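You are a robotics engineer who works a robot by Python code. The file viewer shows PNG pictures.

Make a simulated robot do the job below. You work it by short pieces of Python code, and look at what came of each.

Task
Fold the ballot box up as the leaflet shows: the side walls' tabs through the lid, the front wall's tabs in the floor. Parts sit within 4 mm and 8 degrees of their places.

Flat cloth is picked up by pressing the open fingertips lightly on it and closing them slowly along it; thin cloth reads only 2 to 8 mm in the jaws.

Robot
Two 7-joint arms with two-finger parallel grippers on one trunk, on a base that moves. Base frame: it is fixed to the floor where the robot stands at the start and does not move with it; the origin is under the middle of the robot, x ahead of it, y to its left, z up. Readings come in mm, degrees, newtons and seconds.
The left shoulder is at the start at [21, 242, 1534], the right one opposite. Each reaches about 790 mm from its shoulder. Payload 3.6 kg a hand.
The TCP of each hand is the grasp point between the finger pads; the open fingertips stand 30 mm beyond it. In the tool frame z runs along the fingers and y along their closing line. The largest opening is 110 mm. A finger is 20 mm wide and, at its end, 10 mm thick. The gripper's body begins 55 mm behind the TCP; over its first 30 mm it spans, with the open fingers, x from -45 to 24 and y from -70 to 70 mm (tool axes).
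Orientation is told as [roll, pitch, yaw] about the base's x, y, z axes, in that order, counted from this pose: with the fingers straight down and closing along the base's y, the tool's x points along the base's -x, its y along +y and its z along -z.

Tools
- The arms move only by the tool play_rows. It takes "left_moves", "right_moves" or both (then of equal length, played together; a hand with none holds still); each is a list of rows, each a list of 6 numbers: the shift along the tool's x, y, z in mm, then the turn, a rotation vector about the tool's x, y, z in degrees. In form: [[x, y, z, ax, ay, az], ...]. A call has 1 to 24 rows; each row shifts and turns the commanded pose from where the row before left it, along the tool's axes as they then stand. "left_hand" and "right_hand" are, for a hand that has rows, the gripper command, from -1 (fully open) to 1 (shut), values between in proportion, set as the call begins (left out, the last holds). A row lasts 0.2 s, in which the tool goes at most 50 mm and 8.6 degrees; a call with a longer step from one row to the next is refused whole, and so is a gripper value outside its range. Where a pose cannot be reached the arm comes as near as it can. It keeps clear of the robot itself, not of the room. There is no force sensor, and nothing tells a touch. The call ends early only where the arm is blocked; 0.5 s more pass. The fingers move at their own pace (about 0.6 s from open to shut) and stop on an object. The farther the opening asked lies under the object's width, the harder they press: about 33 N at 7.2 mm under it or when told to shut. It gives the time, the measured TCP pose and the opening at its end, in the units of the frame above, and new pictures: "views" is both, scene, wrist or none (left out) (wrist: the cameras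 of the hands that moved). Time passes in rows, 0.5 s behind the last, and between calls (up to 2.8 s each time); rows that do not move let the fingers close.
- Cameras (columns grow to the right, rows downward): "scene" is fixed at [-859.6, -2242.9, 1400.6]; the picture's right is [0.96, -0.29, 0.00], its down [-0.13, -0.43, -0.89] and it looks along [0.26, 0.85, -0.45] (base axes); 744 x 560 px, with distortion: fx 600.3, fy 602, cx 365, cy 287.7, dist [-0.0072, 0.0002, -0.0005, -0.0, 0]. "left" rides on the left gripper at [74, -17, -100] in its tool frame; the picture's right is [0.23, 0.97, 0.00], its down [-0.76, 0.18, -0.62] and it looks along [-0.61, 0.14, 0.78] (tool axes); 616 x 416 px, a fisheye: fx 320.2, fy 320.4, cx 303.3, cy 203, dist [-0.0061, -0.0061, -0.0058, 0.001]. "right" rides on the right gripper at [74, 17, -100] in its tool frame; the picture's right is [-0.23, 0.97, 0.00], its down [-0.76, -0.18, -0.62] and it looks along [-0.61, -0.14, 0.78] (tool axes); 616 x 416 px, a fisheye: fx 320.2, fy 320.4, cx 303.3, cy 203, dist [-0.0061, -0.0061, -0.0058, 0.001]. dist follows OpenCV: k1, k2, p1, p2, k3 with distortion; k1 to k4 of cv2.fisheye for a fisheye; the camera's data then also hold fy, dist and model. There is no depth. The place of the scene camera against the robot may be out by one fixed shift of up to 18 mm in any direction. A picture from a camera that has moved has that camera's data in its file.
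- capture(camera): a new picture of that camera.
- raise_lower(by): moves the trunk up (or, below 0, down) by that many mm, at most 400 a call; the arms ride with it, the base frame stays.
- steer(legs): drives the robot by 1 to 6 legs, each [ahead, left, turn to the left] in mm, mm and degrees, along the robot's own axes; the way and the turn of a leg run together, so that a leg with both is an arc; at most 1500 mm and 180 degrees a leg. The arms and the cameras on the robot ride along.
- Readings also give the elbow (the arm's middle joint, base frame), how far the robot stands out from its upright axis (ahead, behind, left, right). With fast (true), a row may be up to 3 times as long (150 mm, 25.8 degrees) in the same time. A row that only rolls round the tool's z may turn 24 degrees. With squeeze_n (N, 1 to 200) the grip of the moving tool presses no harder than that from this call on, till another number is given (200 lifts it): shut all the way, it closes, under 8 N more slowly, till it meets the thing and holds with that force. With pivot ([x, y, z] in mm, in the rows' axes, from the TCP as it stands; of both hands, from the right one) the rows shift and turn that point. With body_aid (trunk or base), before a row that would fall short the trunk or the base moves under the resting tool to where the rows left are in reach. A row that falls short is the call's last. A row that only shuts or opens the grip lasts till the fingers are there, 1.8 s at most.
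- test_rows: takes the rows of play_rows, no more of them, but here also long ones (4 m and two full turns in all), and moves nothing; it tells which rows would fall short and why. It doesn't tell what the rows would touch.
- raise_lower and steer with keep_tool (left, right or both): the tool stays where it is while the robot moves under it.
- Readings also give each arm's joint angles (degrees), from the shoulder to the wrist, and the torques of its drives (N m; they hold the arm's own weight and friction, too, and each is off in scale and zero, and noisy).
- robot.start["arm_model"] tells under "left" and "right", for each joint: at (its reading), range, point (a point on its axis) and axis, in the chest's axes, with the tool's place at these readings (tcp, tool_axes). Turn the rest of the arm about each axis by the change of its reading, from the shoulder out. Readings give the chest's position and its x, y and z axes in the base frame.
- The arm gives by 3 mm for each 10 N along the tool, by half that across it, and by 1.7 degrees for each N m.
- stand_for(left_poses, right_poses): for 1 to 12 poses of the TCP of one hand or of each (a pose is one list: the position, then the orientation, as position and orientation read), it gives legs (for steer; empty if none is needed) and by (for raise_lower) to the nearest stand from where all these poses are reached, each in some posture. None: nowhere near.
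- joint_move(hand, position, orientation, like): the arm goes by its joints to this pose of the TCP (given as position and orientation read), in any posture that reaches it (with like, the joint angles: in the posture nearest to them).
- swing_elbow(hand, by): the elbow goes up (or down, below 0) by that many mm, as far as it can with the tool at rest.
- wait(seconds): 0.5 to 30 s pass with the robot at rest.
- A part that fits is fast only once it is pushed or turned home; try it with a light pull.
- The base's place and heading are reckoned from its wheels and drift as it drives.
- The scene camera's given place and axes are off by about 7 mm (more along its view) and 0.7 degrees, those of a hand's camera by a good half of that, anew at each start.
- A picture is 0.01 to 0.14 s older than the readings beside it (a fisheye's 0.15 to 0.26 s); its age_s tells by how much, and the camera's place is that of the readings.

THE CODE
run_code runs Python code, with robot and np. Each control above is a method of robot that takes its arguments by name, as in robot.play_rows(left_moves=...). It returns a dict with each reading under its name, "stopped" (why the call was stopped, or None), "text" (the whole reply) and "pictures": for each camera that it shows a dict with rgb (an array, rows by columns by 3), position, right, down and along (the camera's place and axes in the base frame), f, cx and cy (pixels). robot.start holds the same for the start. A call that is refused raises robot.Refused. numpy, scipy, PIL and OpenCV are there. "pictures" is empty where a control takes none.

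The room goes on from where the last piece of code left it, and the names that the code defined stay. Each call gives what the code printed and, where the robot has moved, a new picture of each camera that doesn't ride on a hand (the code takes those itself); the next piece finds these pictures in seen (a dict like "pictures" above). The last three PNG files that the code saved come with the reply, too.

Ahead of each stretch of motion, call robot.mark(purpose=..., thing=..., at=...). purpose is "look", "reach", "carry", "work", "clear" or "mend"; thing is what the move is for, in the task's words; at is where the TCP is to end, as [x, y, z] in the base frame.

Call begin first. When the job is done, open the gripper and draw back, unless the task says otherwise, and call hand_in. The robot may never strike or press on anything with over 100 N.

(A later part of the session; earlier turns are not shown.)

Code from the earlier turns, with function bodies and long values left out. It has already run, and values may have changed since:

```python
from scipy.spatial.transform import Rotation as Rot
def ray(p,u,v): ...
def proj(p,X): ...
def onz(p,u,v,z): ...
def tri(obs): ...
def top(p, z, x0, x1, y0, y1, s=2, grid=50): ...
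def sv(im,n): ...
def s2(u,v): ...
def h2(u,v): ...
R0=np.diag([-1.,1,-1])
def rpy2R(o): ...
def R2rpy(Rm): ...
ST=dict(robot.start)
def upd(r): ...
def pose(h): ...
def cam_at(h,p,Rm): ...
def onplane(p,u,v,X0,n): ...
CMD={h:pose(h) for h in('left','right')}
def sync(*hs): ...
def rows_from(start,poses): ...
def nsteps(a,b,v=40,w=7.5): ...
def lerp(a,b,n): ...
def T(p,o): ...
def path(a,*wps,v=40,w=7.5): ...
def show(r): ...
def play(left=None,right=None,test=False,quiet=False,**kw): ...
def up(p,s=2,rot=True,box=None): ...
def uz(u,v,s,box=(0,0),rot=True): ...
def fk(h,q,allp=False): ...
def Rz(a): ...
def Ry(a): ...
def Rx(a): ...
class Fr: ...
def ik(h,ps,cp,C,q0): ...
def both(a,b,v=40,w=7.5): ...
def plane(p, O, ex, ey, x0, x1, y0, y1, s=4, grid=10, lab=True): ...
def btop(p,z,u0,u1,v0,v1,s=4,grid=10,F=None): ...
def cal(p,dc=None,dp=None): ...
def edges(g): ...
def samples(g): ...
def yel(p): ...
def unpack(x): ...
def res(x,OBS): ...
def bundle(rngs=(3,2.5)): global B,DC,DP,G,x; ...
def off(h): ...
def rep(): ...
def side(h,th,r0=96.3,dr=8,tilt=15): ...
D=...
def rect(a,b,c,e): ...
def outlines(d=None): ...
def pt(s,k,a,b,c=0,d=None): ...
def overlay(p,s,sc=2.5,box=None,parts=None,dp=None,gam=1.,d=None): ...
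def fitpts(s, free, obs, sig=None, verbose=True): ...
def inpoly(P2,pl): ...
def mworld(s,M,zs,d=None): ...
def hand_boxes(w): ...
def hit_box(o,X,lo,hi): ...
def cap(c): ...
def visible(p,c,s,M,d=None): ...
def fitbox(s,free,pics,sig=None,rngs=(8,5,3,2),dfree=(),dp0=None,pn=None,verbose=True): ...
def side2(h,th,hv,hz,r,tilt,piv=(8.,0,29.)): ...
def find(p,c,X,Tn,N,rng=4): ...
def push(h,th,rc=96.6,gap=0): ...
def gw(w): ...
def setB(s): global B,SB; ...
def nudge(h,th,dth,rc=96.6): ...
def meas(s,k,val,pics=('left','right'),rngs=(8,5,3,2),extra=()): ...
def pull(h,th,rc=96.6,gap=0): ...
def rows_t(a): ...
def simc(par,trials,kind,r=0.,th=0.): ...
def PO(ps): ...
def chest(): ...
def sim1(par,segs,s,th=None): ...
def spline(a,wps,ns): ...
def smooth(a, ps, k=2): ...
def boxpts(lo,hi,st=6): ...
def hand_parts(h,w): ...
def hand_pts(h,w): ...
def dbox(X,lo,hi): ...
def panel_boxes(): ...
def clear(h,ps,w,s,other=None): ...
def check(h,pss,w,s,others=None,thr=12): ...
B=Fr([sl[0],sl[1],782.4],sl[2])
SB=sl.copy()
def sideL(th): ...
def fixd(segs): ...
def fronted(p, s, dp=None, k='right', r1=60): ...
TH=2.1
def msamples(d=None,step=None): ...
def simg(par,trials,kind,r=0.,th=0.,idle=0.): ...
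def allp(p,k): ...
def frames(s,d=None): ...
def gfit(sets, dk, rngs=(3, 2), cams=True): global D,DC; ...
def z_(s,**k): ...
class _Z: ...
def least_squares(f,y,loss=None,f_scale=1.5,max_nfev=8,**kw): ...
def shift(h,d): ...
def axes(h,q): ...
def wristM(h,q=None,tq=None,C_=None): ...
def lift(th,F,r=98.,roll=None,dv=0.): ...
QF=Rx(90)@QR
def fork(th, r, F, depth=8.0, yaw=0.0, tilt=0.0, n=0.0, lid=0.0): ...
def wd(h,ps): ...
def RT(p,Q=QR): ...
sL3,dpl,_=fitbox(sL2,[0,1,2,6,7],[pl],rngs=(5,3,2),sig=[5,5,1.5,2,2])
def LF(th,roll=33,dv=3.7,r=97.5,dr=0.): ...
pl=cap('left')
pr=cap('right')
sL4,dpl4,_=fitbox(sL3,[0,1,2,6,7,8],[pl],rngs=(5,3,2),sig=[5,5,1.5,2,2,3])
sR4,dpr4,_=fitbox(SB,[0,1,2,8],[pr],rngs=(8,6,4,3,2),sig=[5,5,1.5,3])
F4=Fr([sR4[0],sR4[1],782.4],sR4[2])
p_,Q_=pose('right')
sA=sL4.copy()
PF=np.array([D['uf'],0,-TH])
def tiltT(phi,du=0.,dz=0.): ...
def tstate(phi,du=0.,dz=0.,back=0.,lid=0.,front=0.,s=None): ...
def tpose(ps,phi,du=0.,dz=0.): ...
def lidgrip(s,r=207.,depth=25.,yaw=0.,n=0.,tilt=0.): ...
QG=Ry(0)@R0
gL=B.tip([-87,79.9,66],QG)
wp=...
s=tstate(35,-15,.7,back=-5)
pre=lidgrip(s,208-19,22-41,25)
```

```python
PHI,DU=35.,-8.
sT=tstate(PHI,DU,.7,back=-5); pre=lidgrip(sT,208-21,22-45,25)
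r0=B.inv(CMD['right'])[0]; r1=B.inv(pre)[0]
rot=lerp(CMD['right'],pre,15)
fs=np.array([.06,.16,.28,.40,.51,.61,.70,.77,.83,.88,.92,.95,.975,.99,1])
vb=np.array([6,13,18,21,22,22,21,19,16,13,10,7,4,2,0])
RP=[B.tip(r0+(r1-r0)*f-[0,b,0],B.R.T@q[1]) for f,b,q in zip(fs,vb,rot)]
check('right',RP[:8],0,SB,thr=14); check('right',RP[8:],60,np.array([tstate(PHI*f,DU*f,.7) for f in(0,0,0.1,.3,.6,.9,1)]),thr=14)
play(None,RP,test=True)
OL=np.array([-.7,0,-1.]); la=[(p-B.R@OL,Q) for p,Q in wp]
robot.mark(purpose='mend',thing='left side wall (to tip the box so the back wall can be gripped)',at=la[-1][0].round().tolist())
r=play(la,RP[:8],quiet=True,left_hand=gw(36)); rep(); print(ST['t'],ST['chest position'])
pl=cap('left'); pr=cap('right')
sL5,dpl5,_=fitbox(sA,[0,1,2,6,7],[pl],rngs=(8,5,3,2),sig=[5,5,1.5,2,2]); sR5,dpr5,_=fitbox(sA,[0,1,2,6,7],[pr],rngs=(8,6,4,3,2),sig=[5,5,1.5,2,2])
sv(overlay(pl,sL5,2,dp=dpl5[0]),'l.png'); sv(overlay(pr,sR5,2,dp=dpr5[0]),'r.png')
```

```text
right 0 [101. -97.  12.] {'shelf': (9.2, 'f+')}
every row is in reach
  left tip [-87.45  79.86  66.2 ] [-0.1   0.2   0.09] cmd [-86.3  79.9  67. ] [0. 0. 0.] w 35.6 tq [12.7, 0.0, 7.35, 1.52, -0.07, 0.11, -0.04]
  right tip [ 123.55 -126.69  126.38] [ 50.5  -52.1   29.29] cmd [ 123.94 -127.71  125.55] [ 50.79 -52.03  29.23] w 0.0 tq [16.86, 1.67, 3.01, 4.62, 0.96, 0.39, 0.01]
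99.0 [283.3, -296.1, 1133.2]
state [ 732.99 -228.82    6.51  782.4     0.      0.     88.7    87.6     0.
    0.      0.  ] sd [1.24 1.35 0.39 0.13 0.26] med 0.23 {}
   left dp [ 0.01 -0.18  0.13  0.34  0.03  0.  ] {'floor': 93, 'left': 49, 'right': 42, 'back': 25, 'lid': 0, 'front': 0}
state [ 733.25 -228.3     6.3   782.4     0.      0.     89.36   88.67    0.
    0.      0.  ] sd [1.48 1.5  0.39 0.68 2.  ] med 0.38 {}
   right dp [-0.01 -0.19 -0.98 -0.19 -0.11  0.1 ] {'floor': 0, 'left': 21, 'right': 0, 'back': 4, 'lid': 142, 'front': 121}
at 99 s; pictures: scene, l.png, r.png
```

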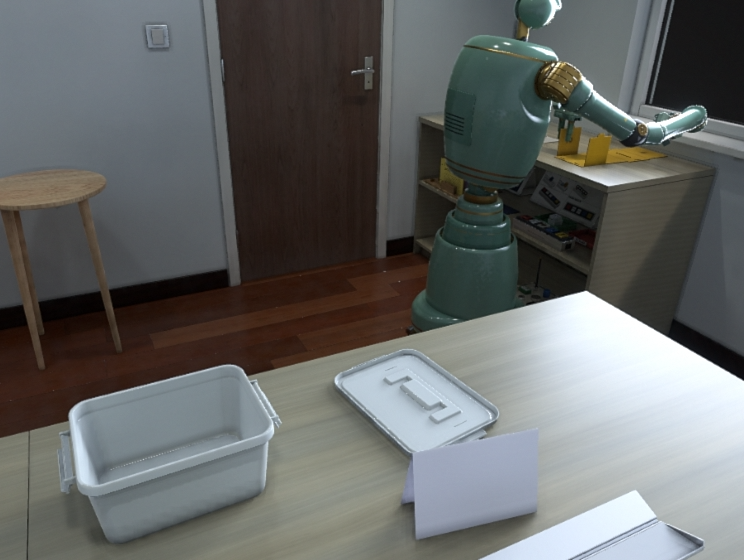

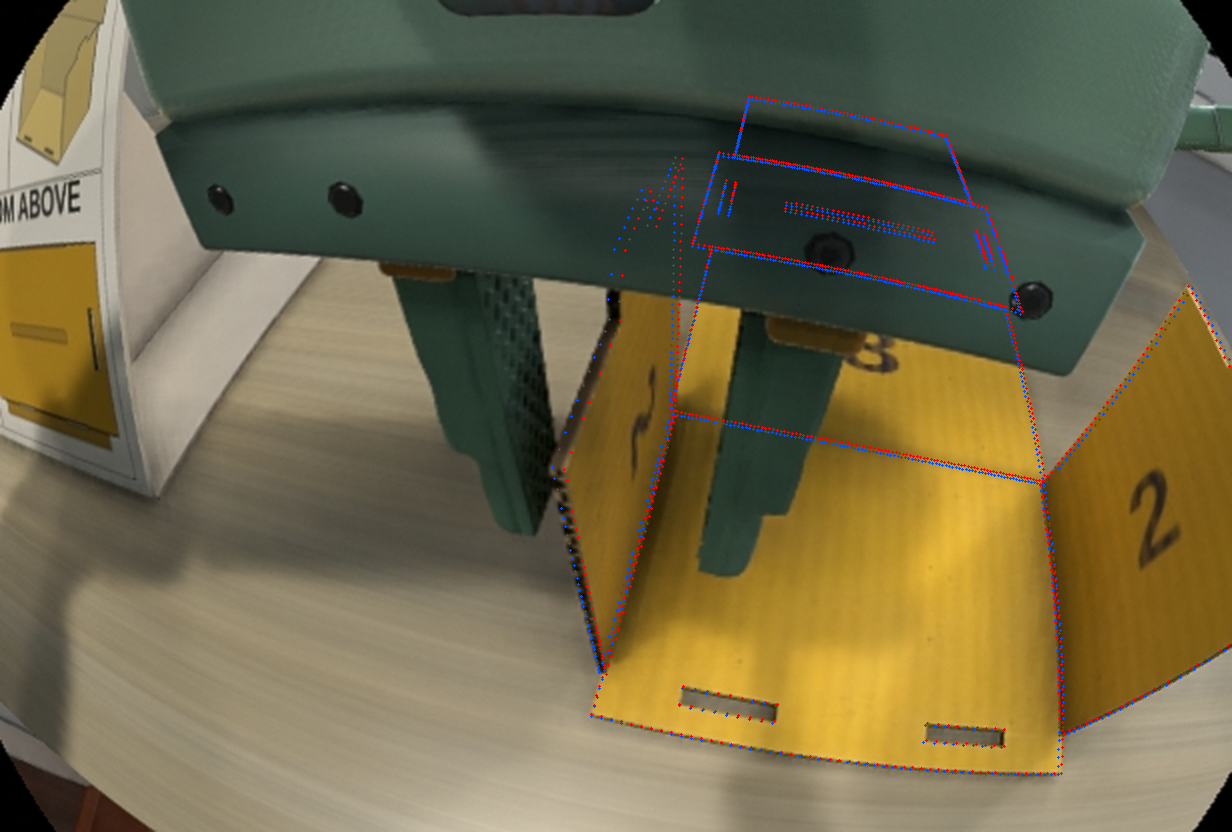

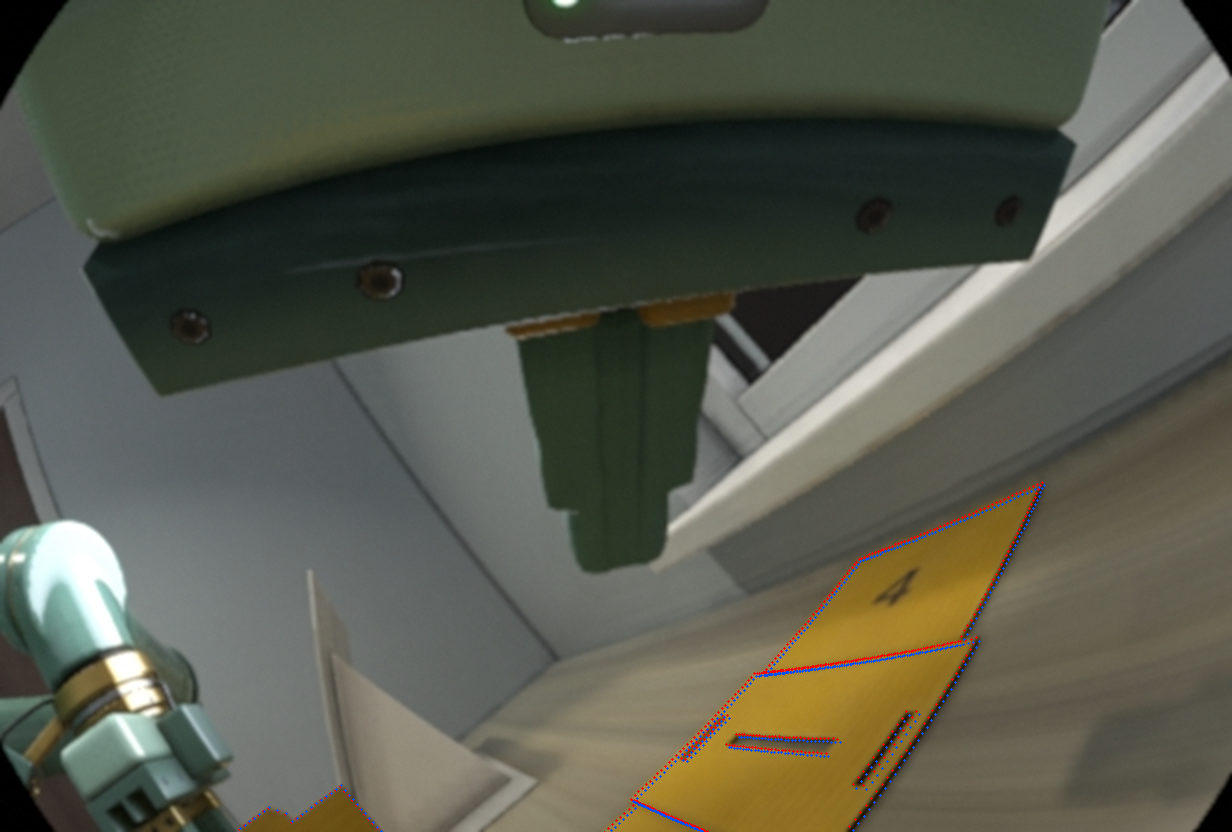

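```python
setB(sL5); sB_L=sL5.copy()
OLv=B.R.T@(pose('left')[0]+dpl5[0][:3]-CMD['left'][0]); print(OLv)
gL=B.tip([-87.5,80.4,66.3],QG); gLc=(gL[0]-B.R@OLv,gL[1])
sT=tstate(PHI,DU,1.2,back=-5); pre=lidgrip(sT,208-21,22-45,25)
RP=lerp(CMD['right'],pre,8)
robot.mark(purpose='reach',thing='left side wall and lid edge',at=gLc[0].round().tolist())
r=play([gLc],RP[:1],quiet=True,right_hand=gw(60))
fs=[0,0,.04,.14,.29,.46,.63,.78,.9,.97,1]
tl=[tpose(gL,PHI*f,DU*f,1.2*min(1,4*f)) for f in fs]; tl=[(p-B.R@OLv,Q) for p,Q in tl]
play(tl,RP[1:],test=True)
robot.mark(purpose='work',thing='ballot box (tip it to raise the back wall off the shelf)',at=tl[-1][0].round().tolist())
r=play(tl,RP[1:],quiet=True,left_hand=1); rep(); print(ST['t'],ST['chest position'])
pl=cap('left'); pr=cap('right')
sv(overlay(pl,sT,2),'l.png'); sv(overlay(pr,sT,2),'r.png'); sv(up(cap('scene'),5,False,(500,60,720,200)),'s.png')
```

```text
[-1.06 -0.18 -0.67]
every row is in reach
  left tip [-139.33   82.37   74.11] [  0.2  -34.6   -0.01] cmd [-139.73   80.58   75.02] [ -0. -35.   0.] w 1.7 tq [10.28, -0.6, 5.81, 2.06, -0.58, -0.46, -0.1]
  right tip [ 130.02 -112.89  163.42] [103.9  -27.1  -28.31] cmd [ 131.46 -114.51  162.87] [103.71 -26.95 -28.3 ] w 60.1 tq [13.84, 1.89, 1.72, 5.94, 0.87, 0.37, 0.08]
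102.9 [283.2, -296.3, 1133.3]
at 103 s; pictures: scene, l.png, r.png, s.png
```

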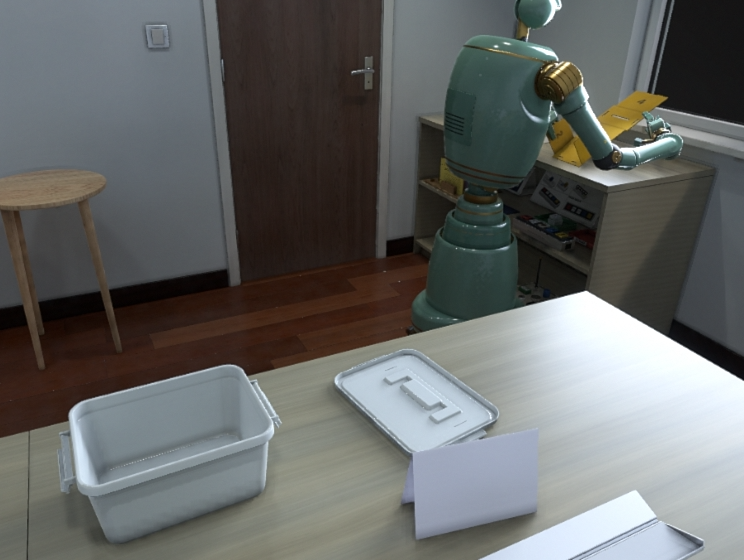

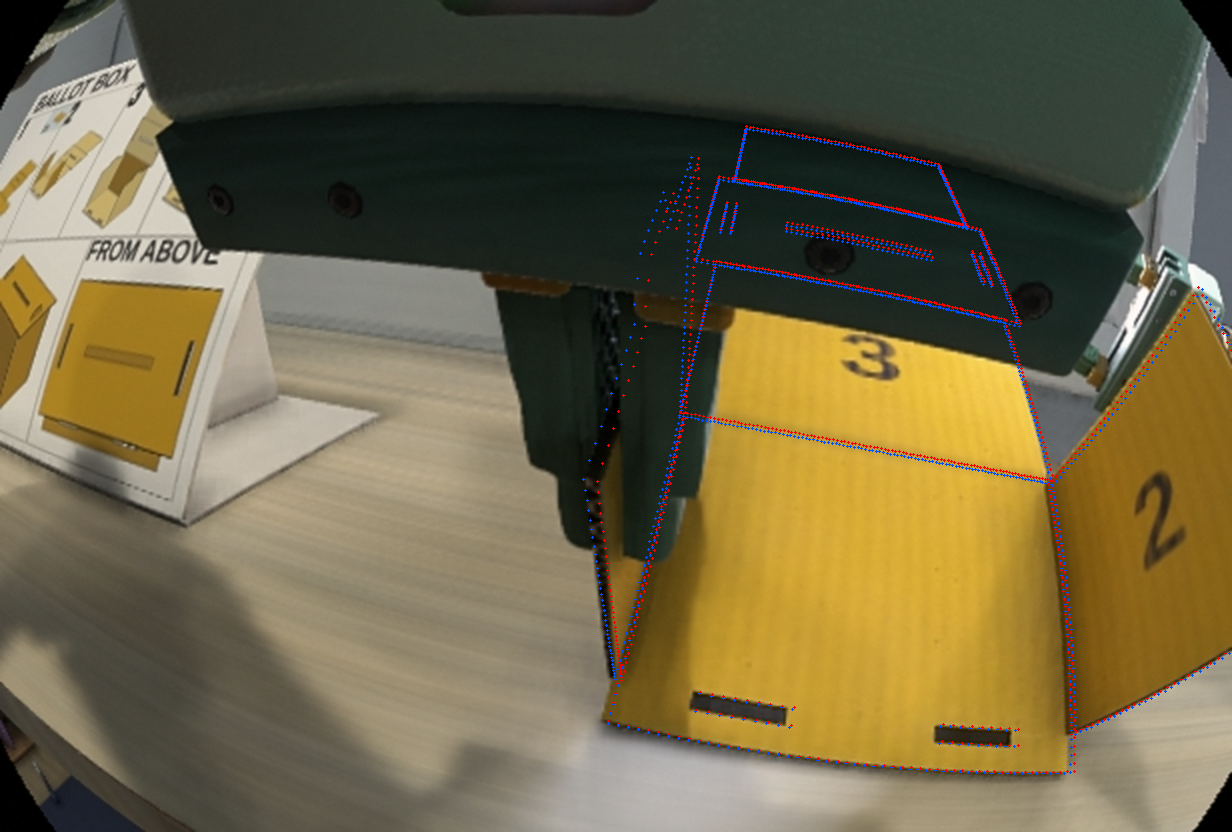

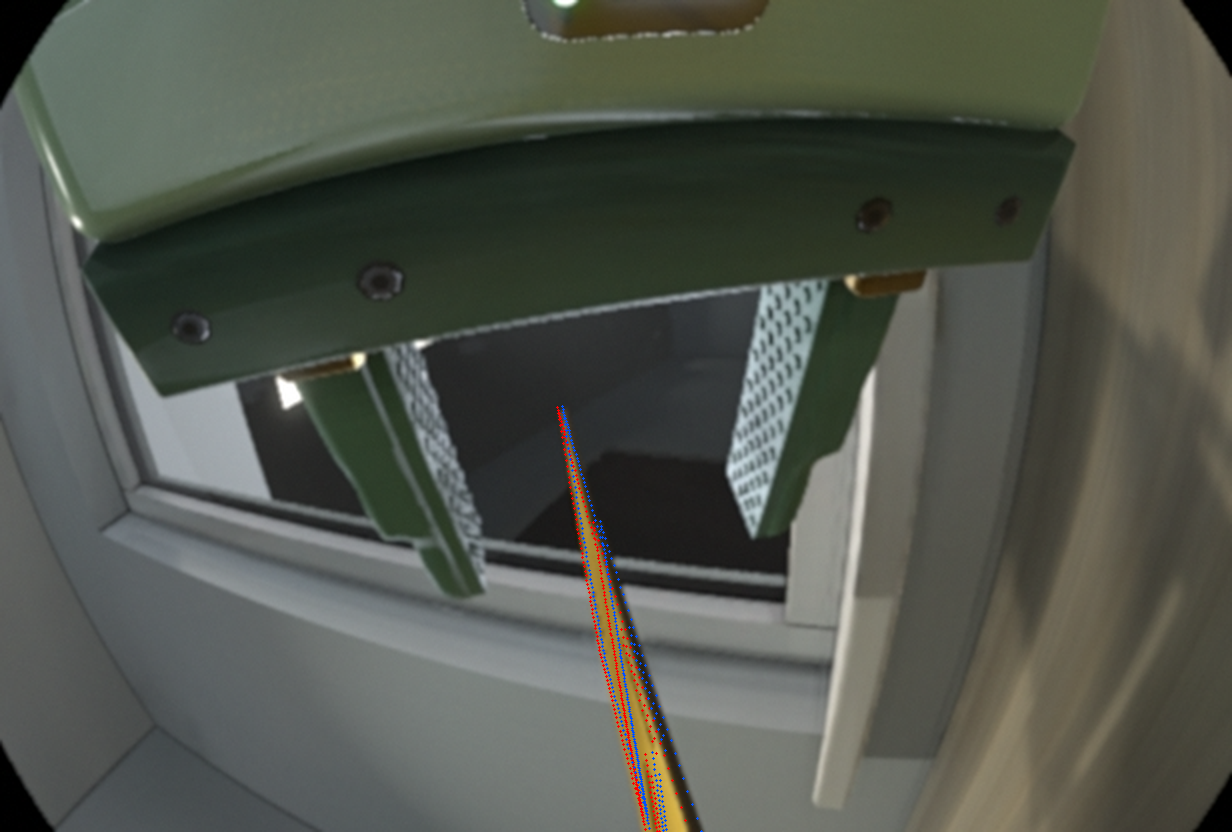

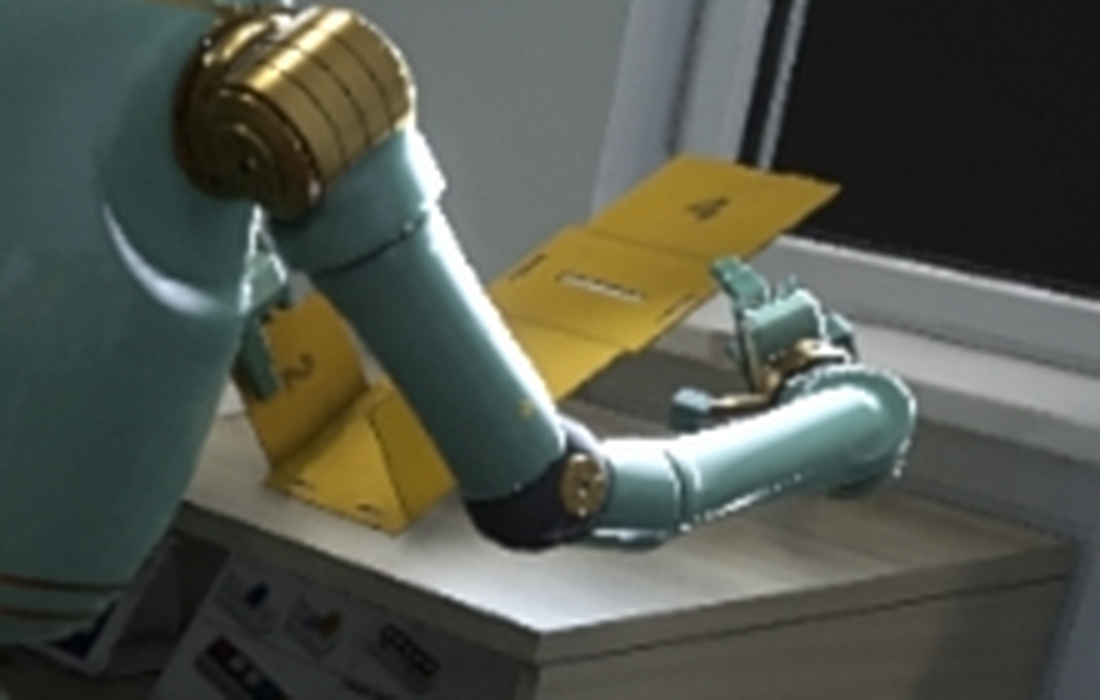

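```python
print('elbows',B.l(np.array(ST['left_elbow'])).round(),B.l(np.array(ST['right_elbow'])).round(),ST['left_joint angles'],ST['right_joint angles'])
sL6,dpl6,_=fitbox(sT,[0,1,2,3,4,5,6,7,8],[pl],rngs=(8,5,3,2),sig=[3,3,1.5,2,2,2,2,2,5])
sR6,dpr6,_=fitbox(sL6,[8,9,10],[pr],rngs=(8,5,3,2),sig=[3,3,3])
print(sT)
sv(overlay(pl,sL6,2,dp=dpl6[0]),'l.png'); sv(overlay(pr,sR6,5,box=(230,180,400,416),dp=dpr6[0]),'r.png'); sv(up(pr,5,box=(230,180,400,416)),'r2.png')
```

```text
elbows [-177.  354.  233.] [-241. -316.  109.] [78.9, 29.1, -94.9, 143.6, 85.6, -139.6, 159.4] [45.0, 11.4, -6.5, 64.8, 135.2, -77.3, -3.4]
state [ 703.   -230.7     6.27  851.56   -0.38  -35.01   90.64   87.35   -4.42
    0.      0.  ] sd [1.22 1.38 0.43 1.12 0.44 0.32 0.32 0.36 0.77] med 0.14 {}
   left dp [-0.14 -0.24  0.24 -0.03 -0.05 -0.06] {'floor': 93, 'left': 26, 'right': 43, 'back': 18, 'lid': 0, 'front': 0}
state [ 703.   -230.7     6.27  851.56   -0.38  -35.01   90.64   87.35   -4.42
    0.      0.  ] sd [3. 3. 3.] med 0.0 {}
   right dp [0. 0. 0. 0. 0. 0.] {'floor': 0, 'left': 0, 'right': 0, 'back': 0, 'lid': 0, 'front': 0}
[ 702.1  -232.34    6.51  852.63    0.    -35.     88.7    87.6    -5.
    0.      0.  ]
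at 103 s; pictures: l.png, r.png, r2.png
```

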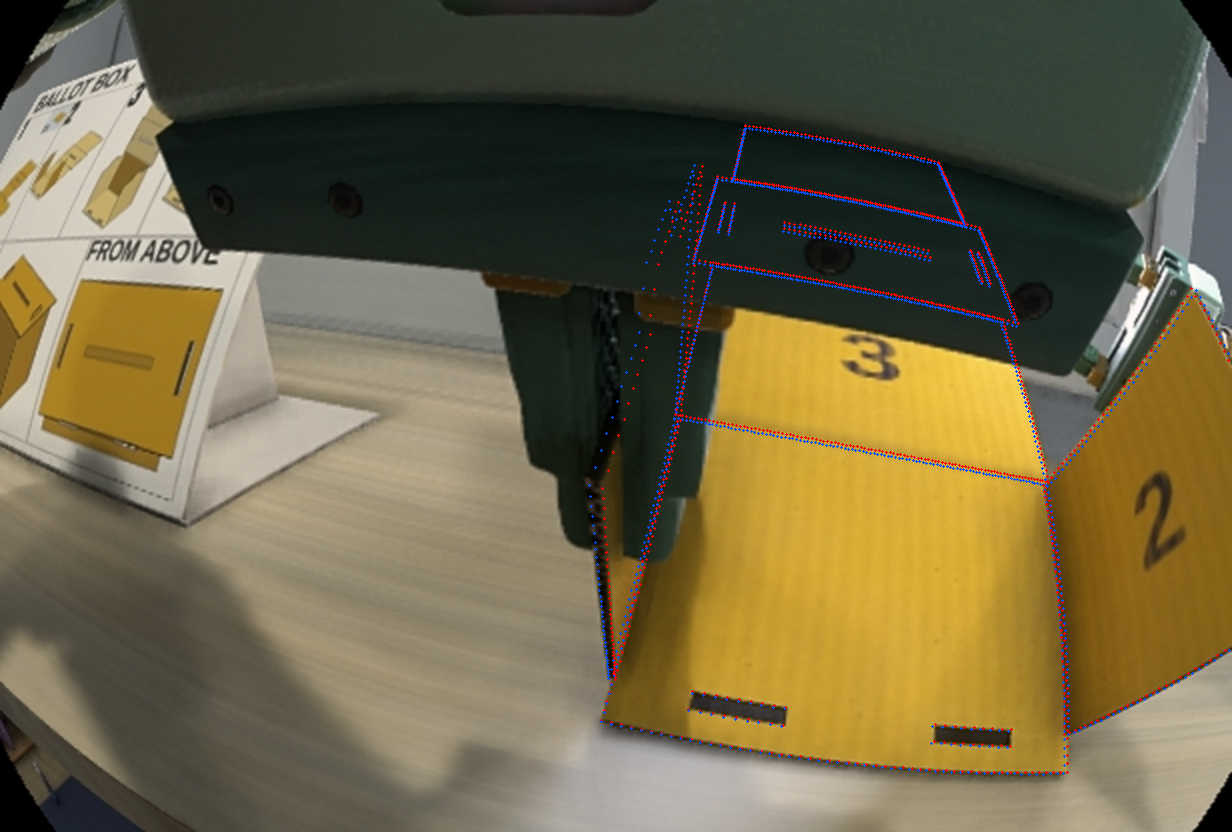

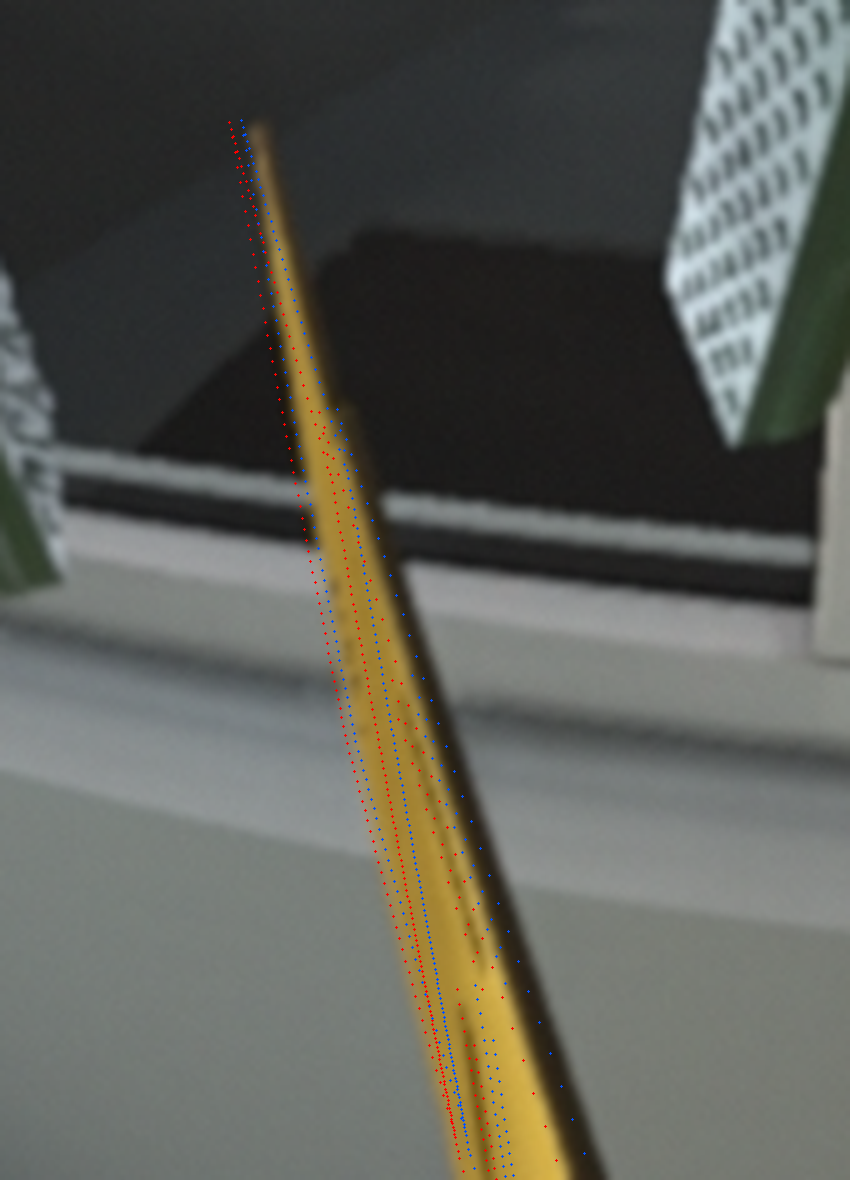

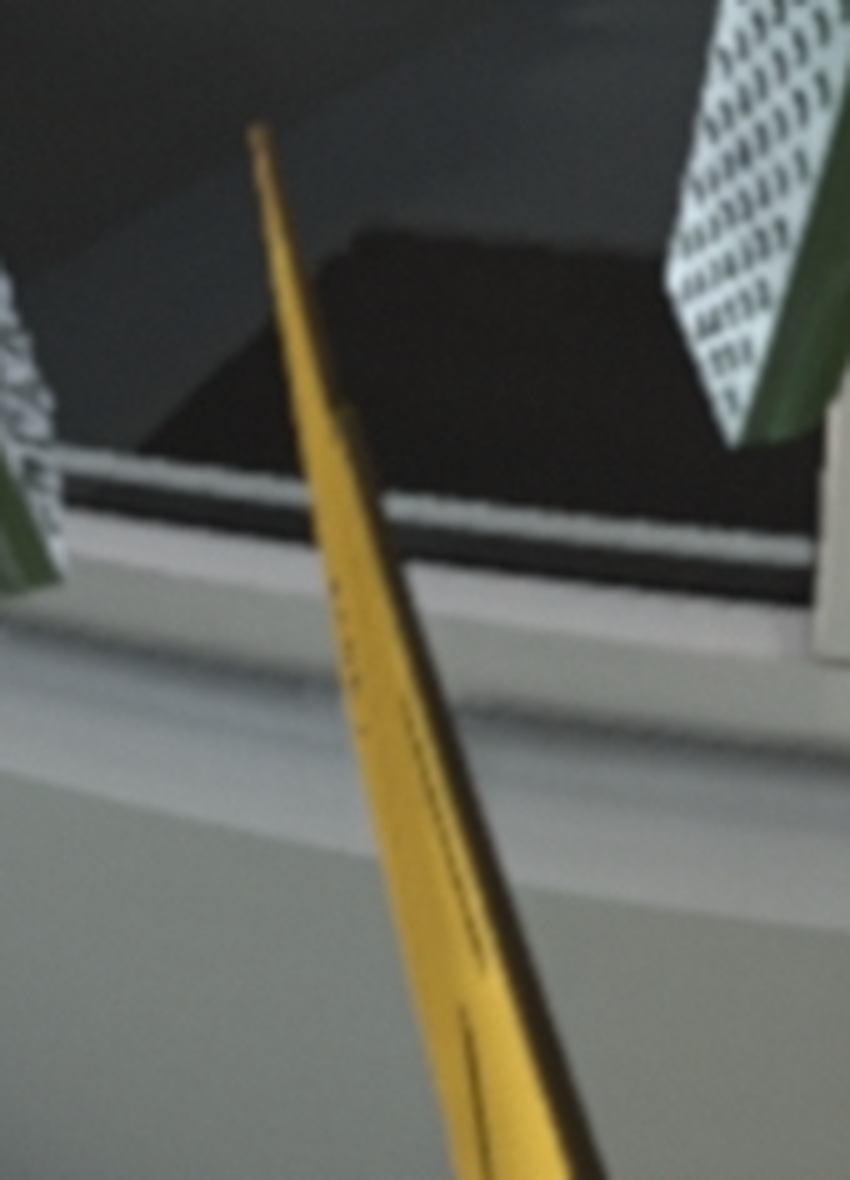

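```python
ORv=np.array([-1.5,0.3,0.8])
def RC(ps): return (ps[0]-B.R@ORv,ps[1])
gR=lidgrip(sT,208,22,25); ent=[RC(p) for p in (lerp(pre,gR,5)[i] for i in (1,3,4))]
fs=[0,.025,.08,.16,.26,.37,.48,.59,.70,.80,.88,.945,.985,1]
SS=np.array([tstate(PHI*(1-f),DU,1.2*min(1,6*(1-f)),back=(30+59*f)-PHI*(1-f)) for f in fs])
Lr=[tpose(gL,PHI*(1-f),DU,1.2*min(1,6*(1-f))) for f in fs]; Rr=[lidgrip(s,208,22,25) for s in SS]
check('right',Rr,3,SS,('left',Lr,2),thr=20); check('left',Lr,3,SS,thr=20)
Lc=[(p-B.R@OLv,Q) for p,Q in Lr]; Rc=[RC(p) for p in Rr]
play([CMD['left']]*3+Lc,ent+Rc,test=True)
cp,C=chest(); q=np.array(ST['right_joint angles'])
sE=SS[-1].copy()
ext=[lidgrip(sE,208,22-14*f,25*(1-f)) for f in(.5,1)]+[lidgrip(np.r_[sE[:9],l,0],208,8,0) for l in(20,40,60,75,90)]
for ps in ent+Rc+ext:
    q,e,pp=ik('right',ps,cp,C,q); print(q.round(),round(e,1),'elbow',B.l(pp[3]).round(),'wrist',B.l(pp[5]).round())
```

```text
right 0 [150. -70. 173.] {'lid': (0.4, 'f+'), 'front': (6.0, 'f-')}
right 1 [148. -70. 176.] {'lid': (0.4, 'f+'), 'front': (6.0, 'f-')}
right 2 [144. -70. 183.] {'lid': (0.4, 'f+'), 'front': (6.0, 'f-')}
right 3 [137. -70. 192.] {'lid': (0.4, 'f+'), 'front': (6.0, 'f-')}
right 4 [126. -70. 201.] {'lid': (0.4, 'f-'), 'front': (6.0, 'f-')}
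right 5 [111. -70. 209.] {'lid': (0.4, 'f-'), 'front': (6.0, 'f-')}
right 6 [ 95. -70. 215.] {'lid': (0.4, 'f+'), 'front': (6.0, 'f-')}
right 7 [ 76. -70. 218.] {'lid': (0.4, 'f-'), 'front': (6.0, 'f-')}
right 8 [ 56. -70. 219.] {'lid': (0.4, 'f+'), 'front': (6.0, 'f-')}
right 9 [ 37. -70. 218.] {'lid': (0.4, 'f+'), 'front': (6.0, 'f-')}
right 10 [ 21. -70. 215.] {'lid': (0.4, 'f+'), 'front': (6.0, 'f-')}
right 11 [  7. -70. 211.] {'lid': (0.4, 'f+'), 'front': (6.0, 'f-')}
right 12 [ -1. -70. 208.] {'lid': (0.4, 'f+'), 'front': (6.0, 'f-')}
right 13 [ -4. -70. 207.] {'lid': (0.4, 'f-'), 'front': (6.0, 'f-')}
left 0 [-141.   80.   74.] {'left': (-1.0, 'F+')}
left 1 [-140.   80.   75.] {'left': (-1.0, 'F+')}
left 2 [-137.   80.   75.] {'left': (-1.0, 'F+')}
left 3 [-133.   80.   75.] {'left': (-1.0, 'F+')}
left 4 [-129.   80.   75.] {'left': (-1.0, 'F+')}
left 5 [-124.   80.   75.] {'left': (-1.0, 'F+')}
left 6 [-119.   80.   75.] {'left': (-1.0, 'F+')}
left 7 [-113.   80.   74.] {'left': (-1.0, 'F+')}
left 8 [-109.   80.   72.] {'left': (-1.0, 'F+')}
left 9 [-104.   80.   71.] {'left': (-1.0, 'F+')}
left 10 [-101.   80.   69.] {'left': (-1.0, 'F+')}
left 11 [-98.  80.  68.] {'left': (-1.0, 'F+')}
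left 12 [-96.  80.  67.] {'left': (-1.0, 'F+')}
left 13 [-95.  80.  66.] {'left': (-1.0, 'F+')}
every row is in reach
[ 47.  10.  -7.  62. 134. -76.  -4.] 0.0 elbow [-230. -303.  113.] wrist [  60. -296.  120.]
[ 49.   8.  -8.  61. 132. -75.  -5.] 0.0 elbow [-222. -292.  118.] wrist [  67. -278.  124.]
[ 50.   7.  -8.  60. 131. -74.  -6.] 0.0 elbow [-218. -287.  121.] wrist [  71. -269.  126.]
[ 50.   7.  -8.  60. 131. -74.  -6.] 0.0 elbow [-218. -287.  121.] wrist [  71. -269.  126.]
[ 49.   7.  -8.  60. 132. -74.  -7.] 0.0 elbow [-219. -286.  120.] wrist [  70. -269.  127.]
[ 49.   6.  -7.  61. 132. -75.  -9.] 0.0 elbow [-220. -285.  119.] wrist [  69. -269.  129.]
[ 48.   6.  -6.  62. 133. -77. -12.] 0.0 elbow [-222. -283.  116.] wrist [  66. -269.  132.]
[ 47.   5.  -5.  65. 135. -79. -16.] 0.0 elbow [-227. -281.  112.] wrist [  62. -269.  134.]
[ 46.   5.  -4.  67. 136. -82. -21.] 0.0 elbow [-233. -278.  107.] wrist [  55. -269.  135.]
[ 44.   4.  -3.  70. 138. -84. -25.] 0.0 elbow [-240. -276.  101.] wrist [  48. -269.  135.]
[ 42.   4.  -2.  73. 139. -87. -29.] 0.0 elbow [-248. -274.   94.] wrist [  38. -269.  133.]
[ 40.   3.  -1.  76. 141. -90. -33.] 0.0 elbow [-258. -272.   87.] wrist [  28. -269.  130.]
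[ 38.   3.  -0.  78. 143. -94. -37.] 0.0 elbow [-268. -270.   81.] wrist [  18. -269.  126.]
[ 36.   2.   0.  80. 145. -96. -40.] 0.0 elbow [-276. -269.   76.] wrist [   9. -269.  122.]
[ 35.   2.   0.  82. 146. -99. -42.] 0.0 elbow [-284. -268.   72.] wrist [   2. -269.  117.]
[  34.    2.    0.   83.  147. -100.  -44.] 0.0 elbow [-289. -268.   69.] wrist [  -3. -269.  114.]
[  33.    2.    1.   83.  147. -101.  -45.] 0.0 elbow [-290. -268.   68.] wrist [  -4. -269.  113.]
[ 35.   8.  -2.  89. 140. -99. -37.] 0.0 elbow [-282. -300.   76.] wrist [  -5. -291.  159.]
[  39.   14.   -5.   94.  135. -100.  -29.] 0.0 elbow [-268. -331.   91.] wrist [  -4. -304.  207.]
[  33.   11.   -1.  102.  133. -104.  -44.] 0.0 elbow [-295. -317.   72.] wrist [ -37. -304.  202.]
[  27.    7.    3.  107.  133. -110.  -61.] 0.0 elbow [-324. -298.   56.] wrist [ -65. -304.  186.]
[  21.    3.    7.  109.  134. -117.  -80.] 0.0 elbow [-350. -275.   45.] wrist [ -87. -304.  161.]
[  19.   -1.   10.  109.  135. -123.  -96.] 0.0 elbow [-365. -257.   41.] wrist [ -97. -304.  139.]
[  17.   -4.   13.  106.  136. -130. -111.] 0.0 elbow [-372. -239.   40.] wrist [-100. -304.  114.]
at 103 s; pictures: scene
```

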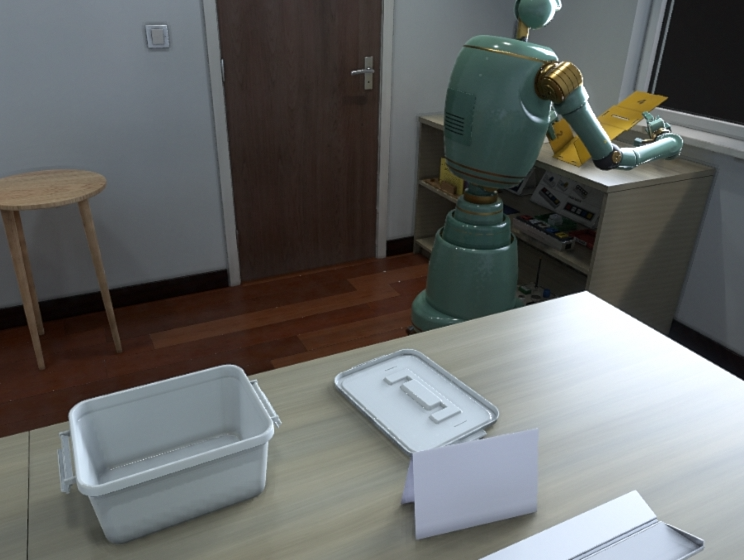

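```python
robot.mark(purpose='reach',thing='lid edge (to raise the back wall)',at=ent[-1][0].round().tolist())
r=play(None,ent,quiet=True,right_hand=gw(16)); rep(); print(ST['t'])
pr=cap('right'); sX=sL6.copy(); sX[8]=-5.0
sv(overlay(pr,sX,4,box=(200,120,450,416)),'r.png')
```

```text
left tip [-139.49   81.95   74.03] [ -0.1  -35.    -0.01] cmd [-139.73   80.58   75.02] [ -0. -35.   0.] w 1.7 tq [9.77, -0.04, 6.02, 1.89, -0.64, -0.4, -0.13]
  right tip [150.26 -68.7  174.12] [103.9  -27.1  -28.31] cmd [151.15 -69.81 172.57] [103.71 -26.95 -28.3 ] w 15.5 tq [14.69, 0.99, 1.67, 6.05, 0.87, 0.35, 0.1]
104.1
at 104 s; pictures: scene, r.png
```

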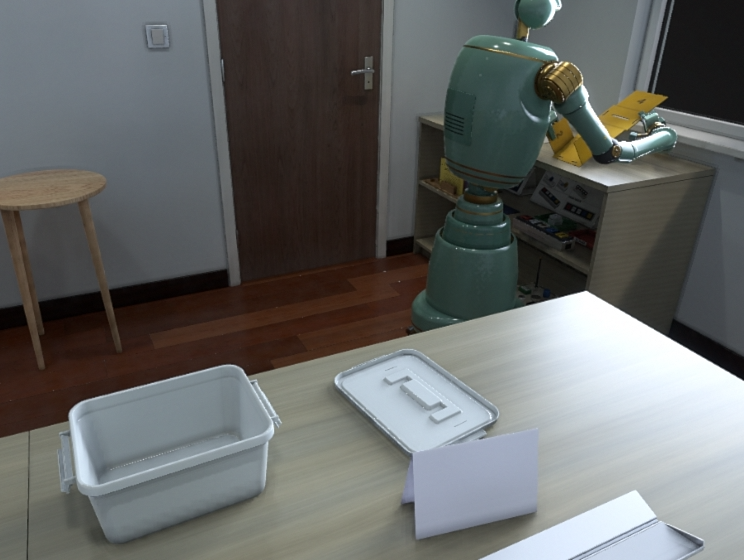

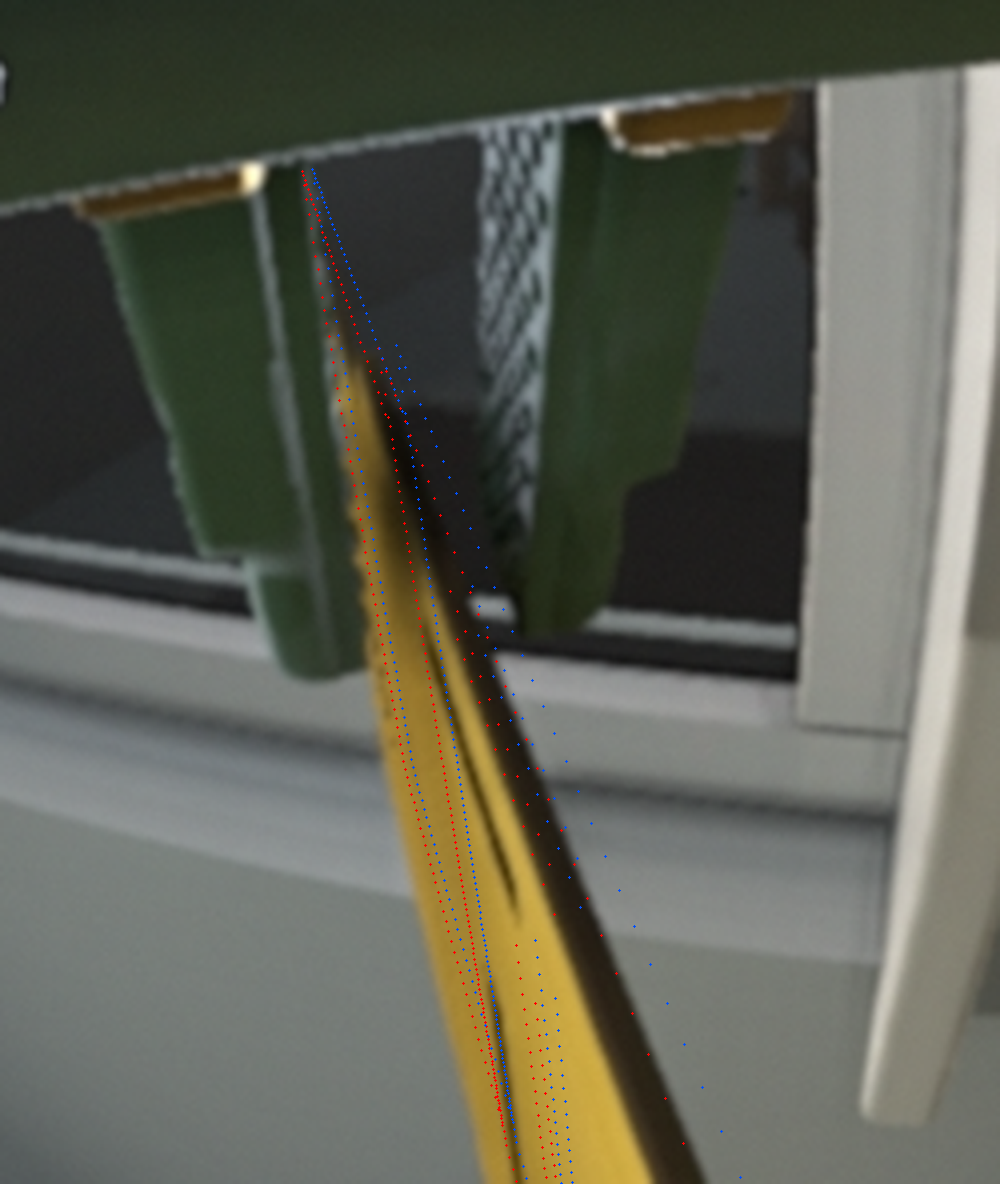

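```python
robot.mark(purpose='work',thing='back wall',at=Rc[-1][0].round().tolist())
r=play(Lc,Rc,quiet=True,right_hand=1); rep(); print(ST['t'],wristM('left'),wristM('right'))
print('elbows',B.l(np.array(ST['left_elbow'])).round(),B.l(np.array(ST['right_elbow'])).round())
pl=cap('left'); pr=cap('right'); sE=SS[-1].copy(); sE[6]=90
sL7,dpl7,_=fitbox(sE,[0,1,2,4,5,6,7,8],[pl],rngs=(8,5,3,2),sig=[3,3,1.5,1,1,2,2,3])
sv(overlay(pl,sL7,2,dp=dpl7[0]),'l.png'); sv(overlay(pr,sL7,2),'r.png'); sv(up(cap('scene'),5,False,(500,40,720,200)),'s.png')
```

```text
left tip [-96.3   82.05  65.8 ] [-0.2   0.2  -0.01] cmd [-94.44  80.58  66.97] [ 0.  0. -0.] w 1.7 tq [13.54, -0.27, 7.55, 0.92, -0.34, 0.0, 0.08]
  right tip [ -3.1  -68.57 207.66] [177.8  -64.8  -88.11] cmd [ -2.87 -69.81 206.12] [177.63 -64.98 -87.86] w 2.6 tq [10.21, -0.62, 0.03, 5.43, 0.52, 0.08, 0.08]
107.6 [-0.18 -0.37  0.08] [ 0.44 -0.09  0.37]
elbows [-174.  359.  252.] [-293. -266.   67.]
state [ 724.16 -229.17    5.97  782.4    -0.66    0.54   90.27   85.51   89.
    0.      0.  ] sd [1.27 1.31 0.39 0.51 0.46 0.54 0.88 3.  ] med 0.14 {}
   left dp [ 0.14 -0.09  1.58 -0.04 -0.2   0.04] {'floor': 93, 'left': 28, 'right': 25, 'back': 0, 'lid': 0, 'front': 0}
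at 108 s; pictures: scene, l.png, r.png, s.png
```

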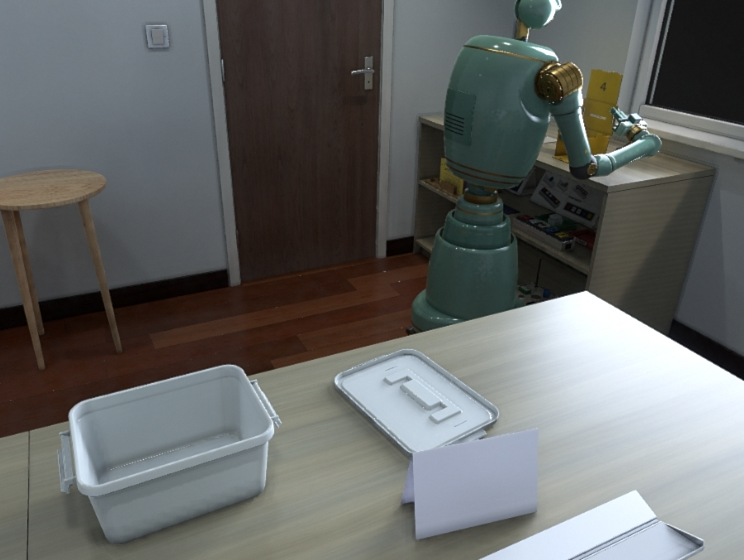

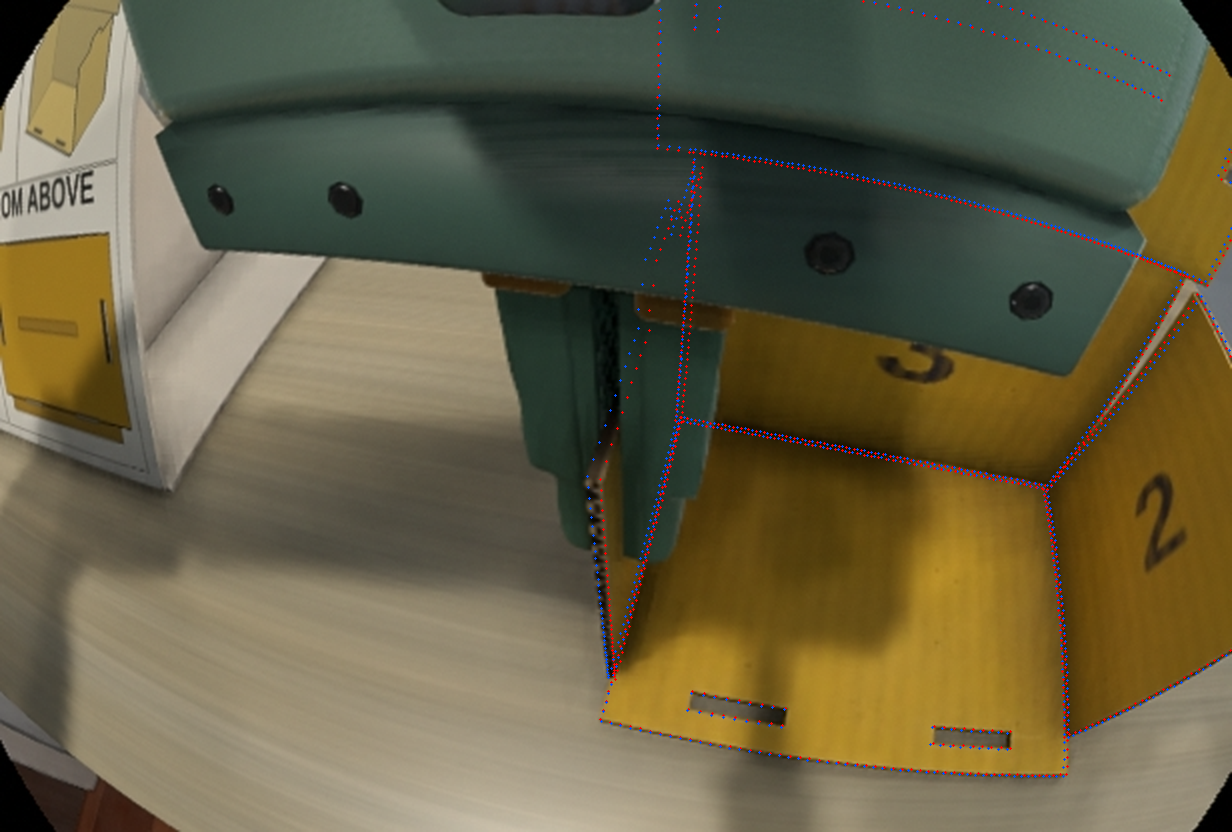

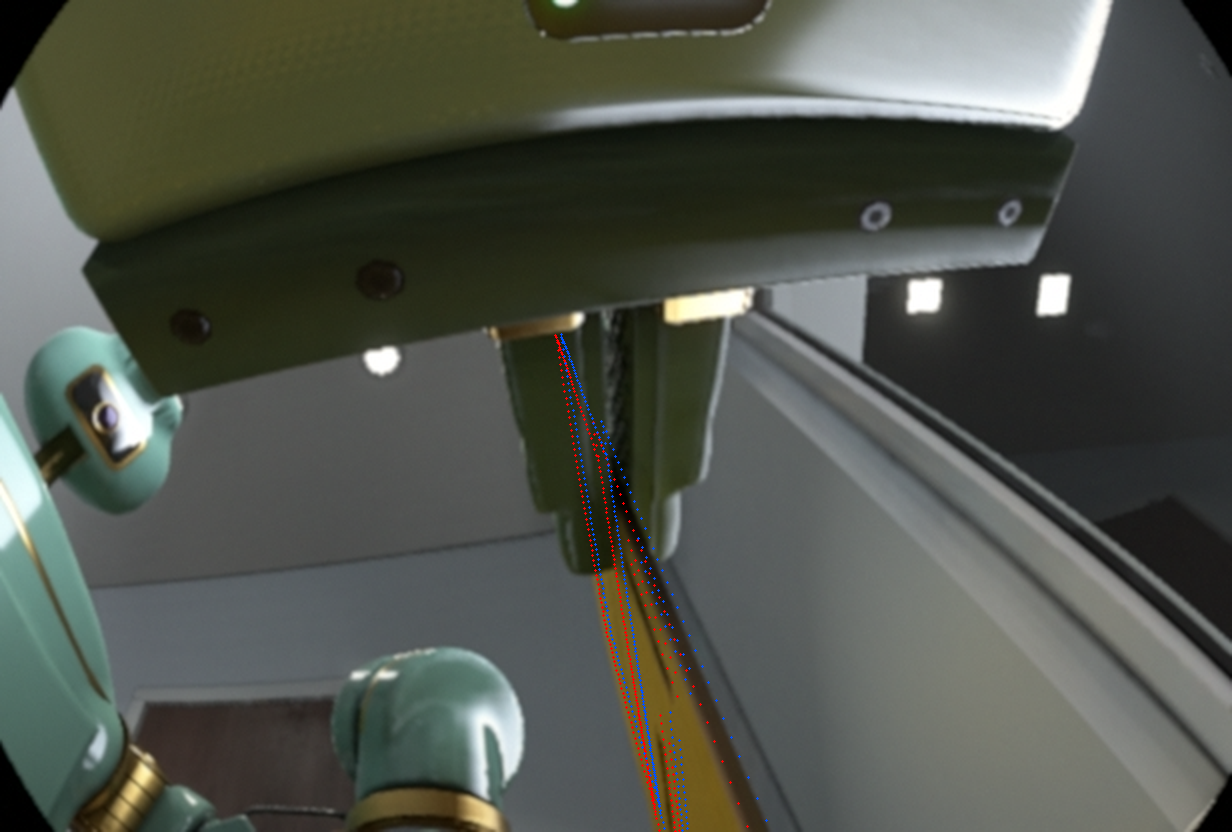

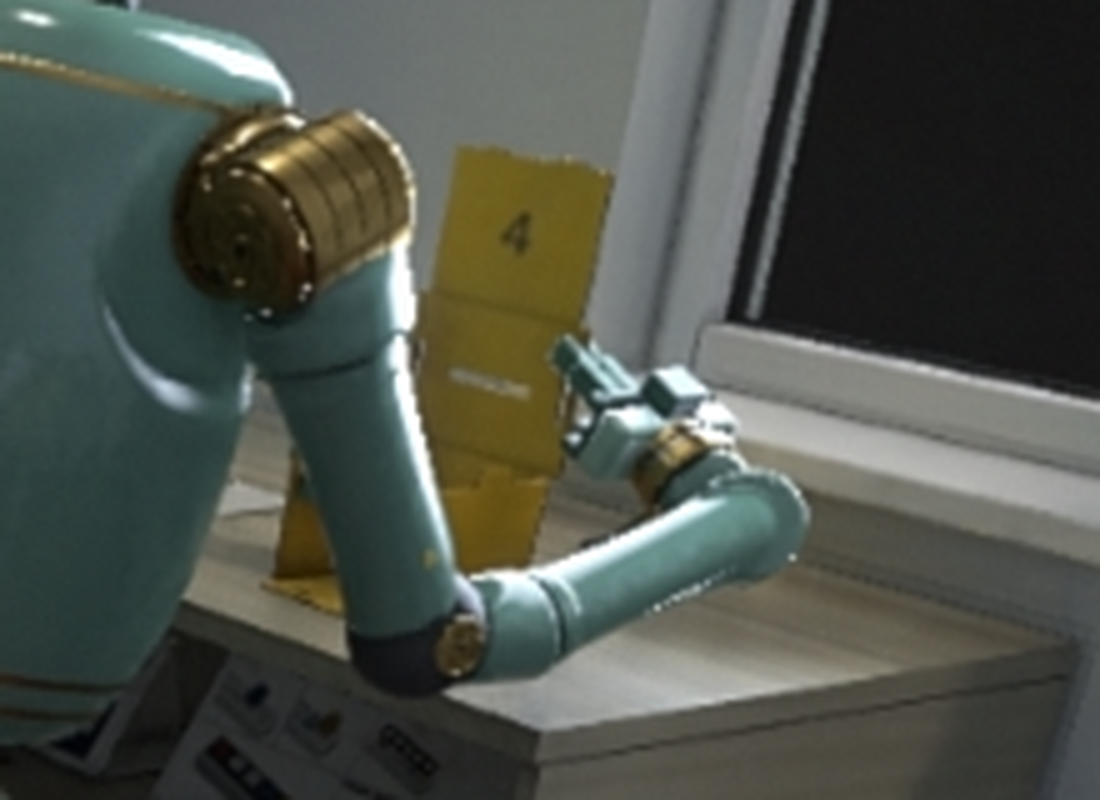

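```python
def gam(im,g=0.6): return ((im/255.)**g*255).astype(np.uint8)
sv(gam(up(pr,6,box=(250,200,420,416)),.55),'r.png'); sv(overlay(pr,sL7,6,box=(250,200,420,416),gam=.55),'r2.png'); sv(overlay(pl,sL7,5,box=(460,40,616,400),dp=dpl7[0],gam=.7),'l.png')
print(B.l(sL7[[0,1,3]]))
```

```text
[-8.81  0.65  0.  ]
at 108 s; pictures: r.png, r2.png, l.png
```

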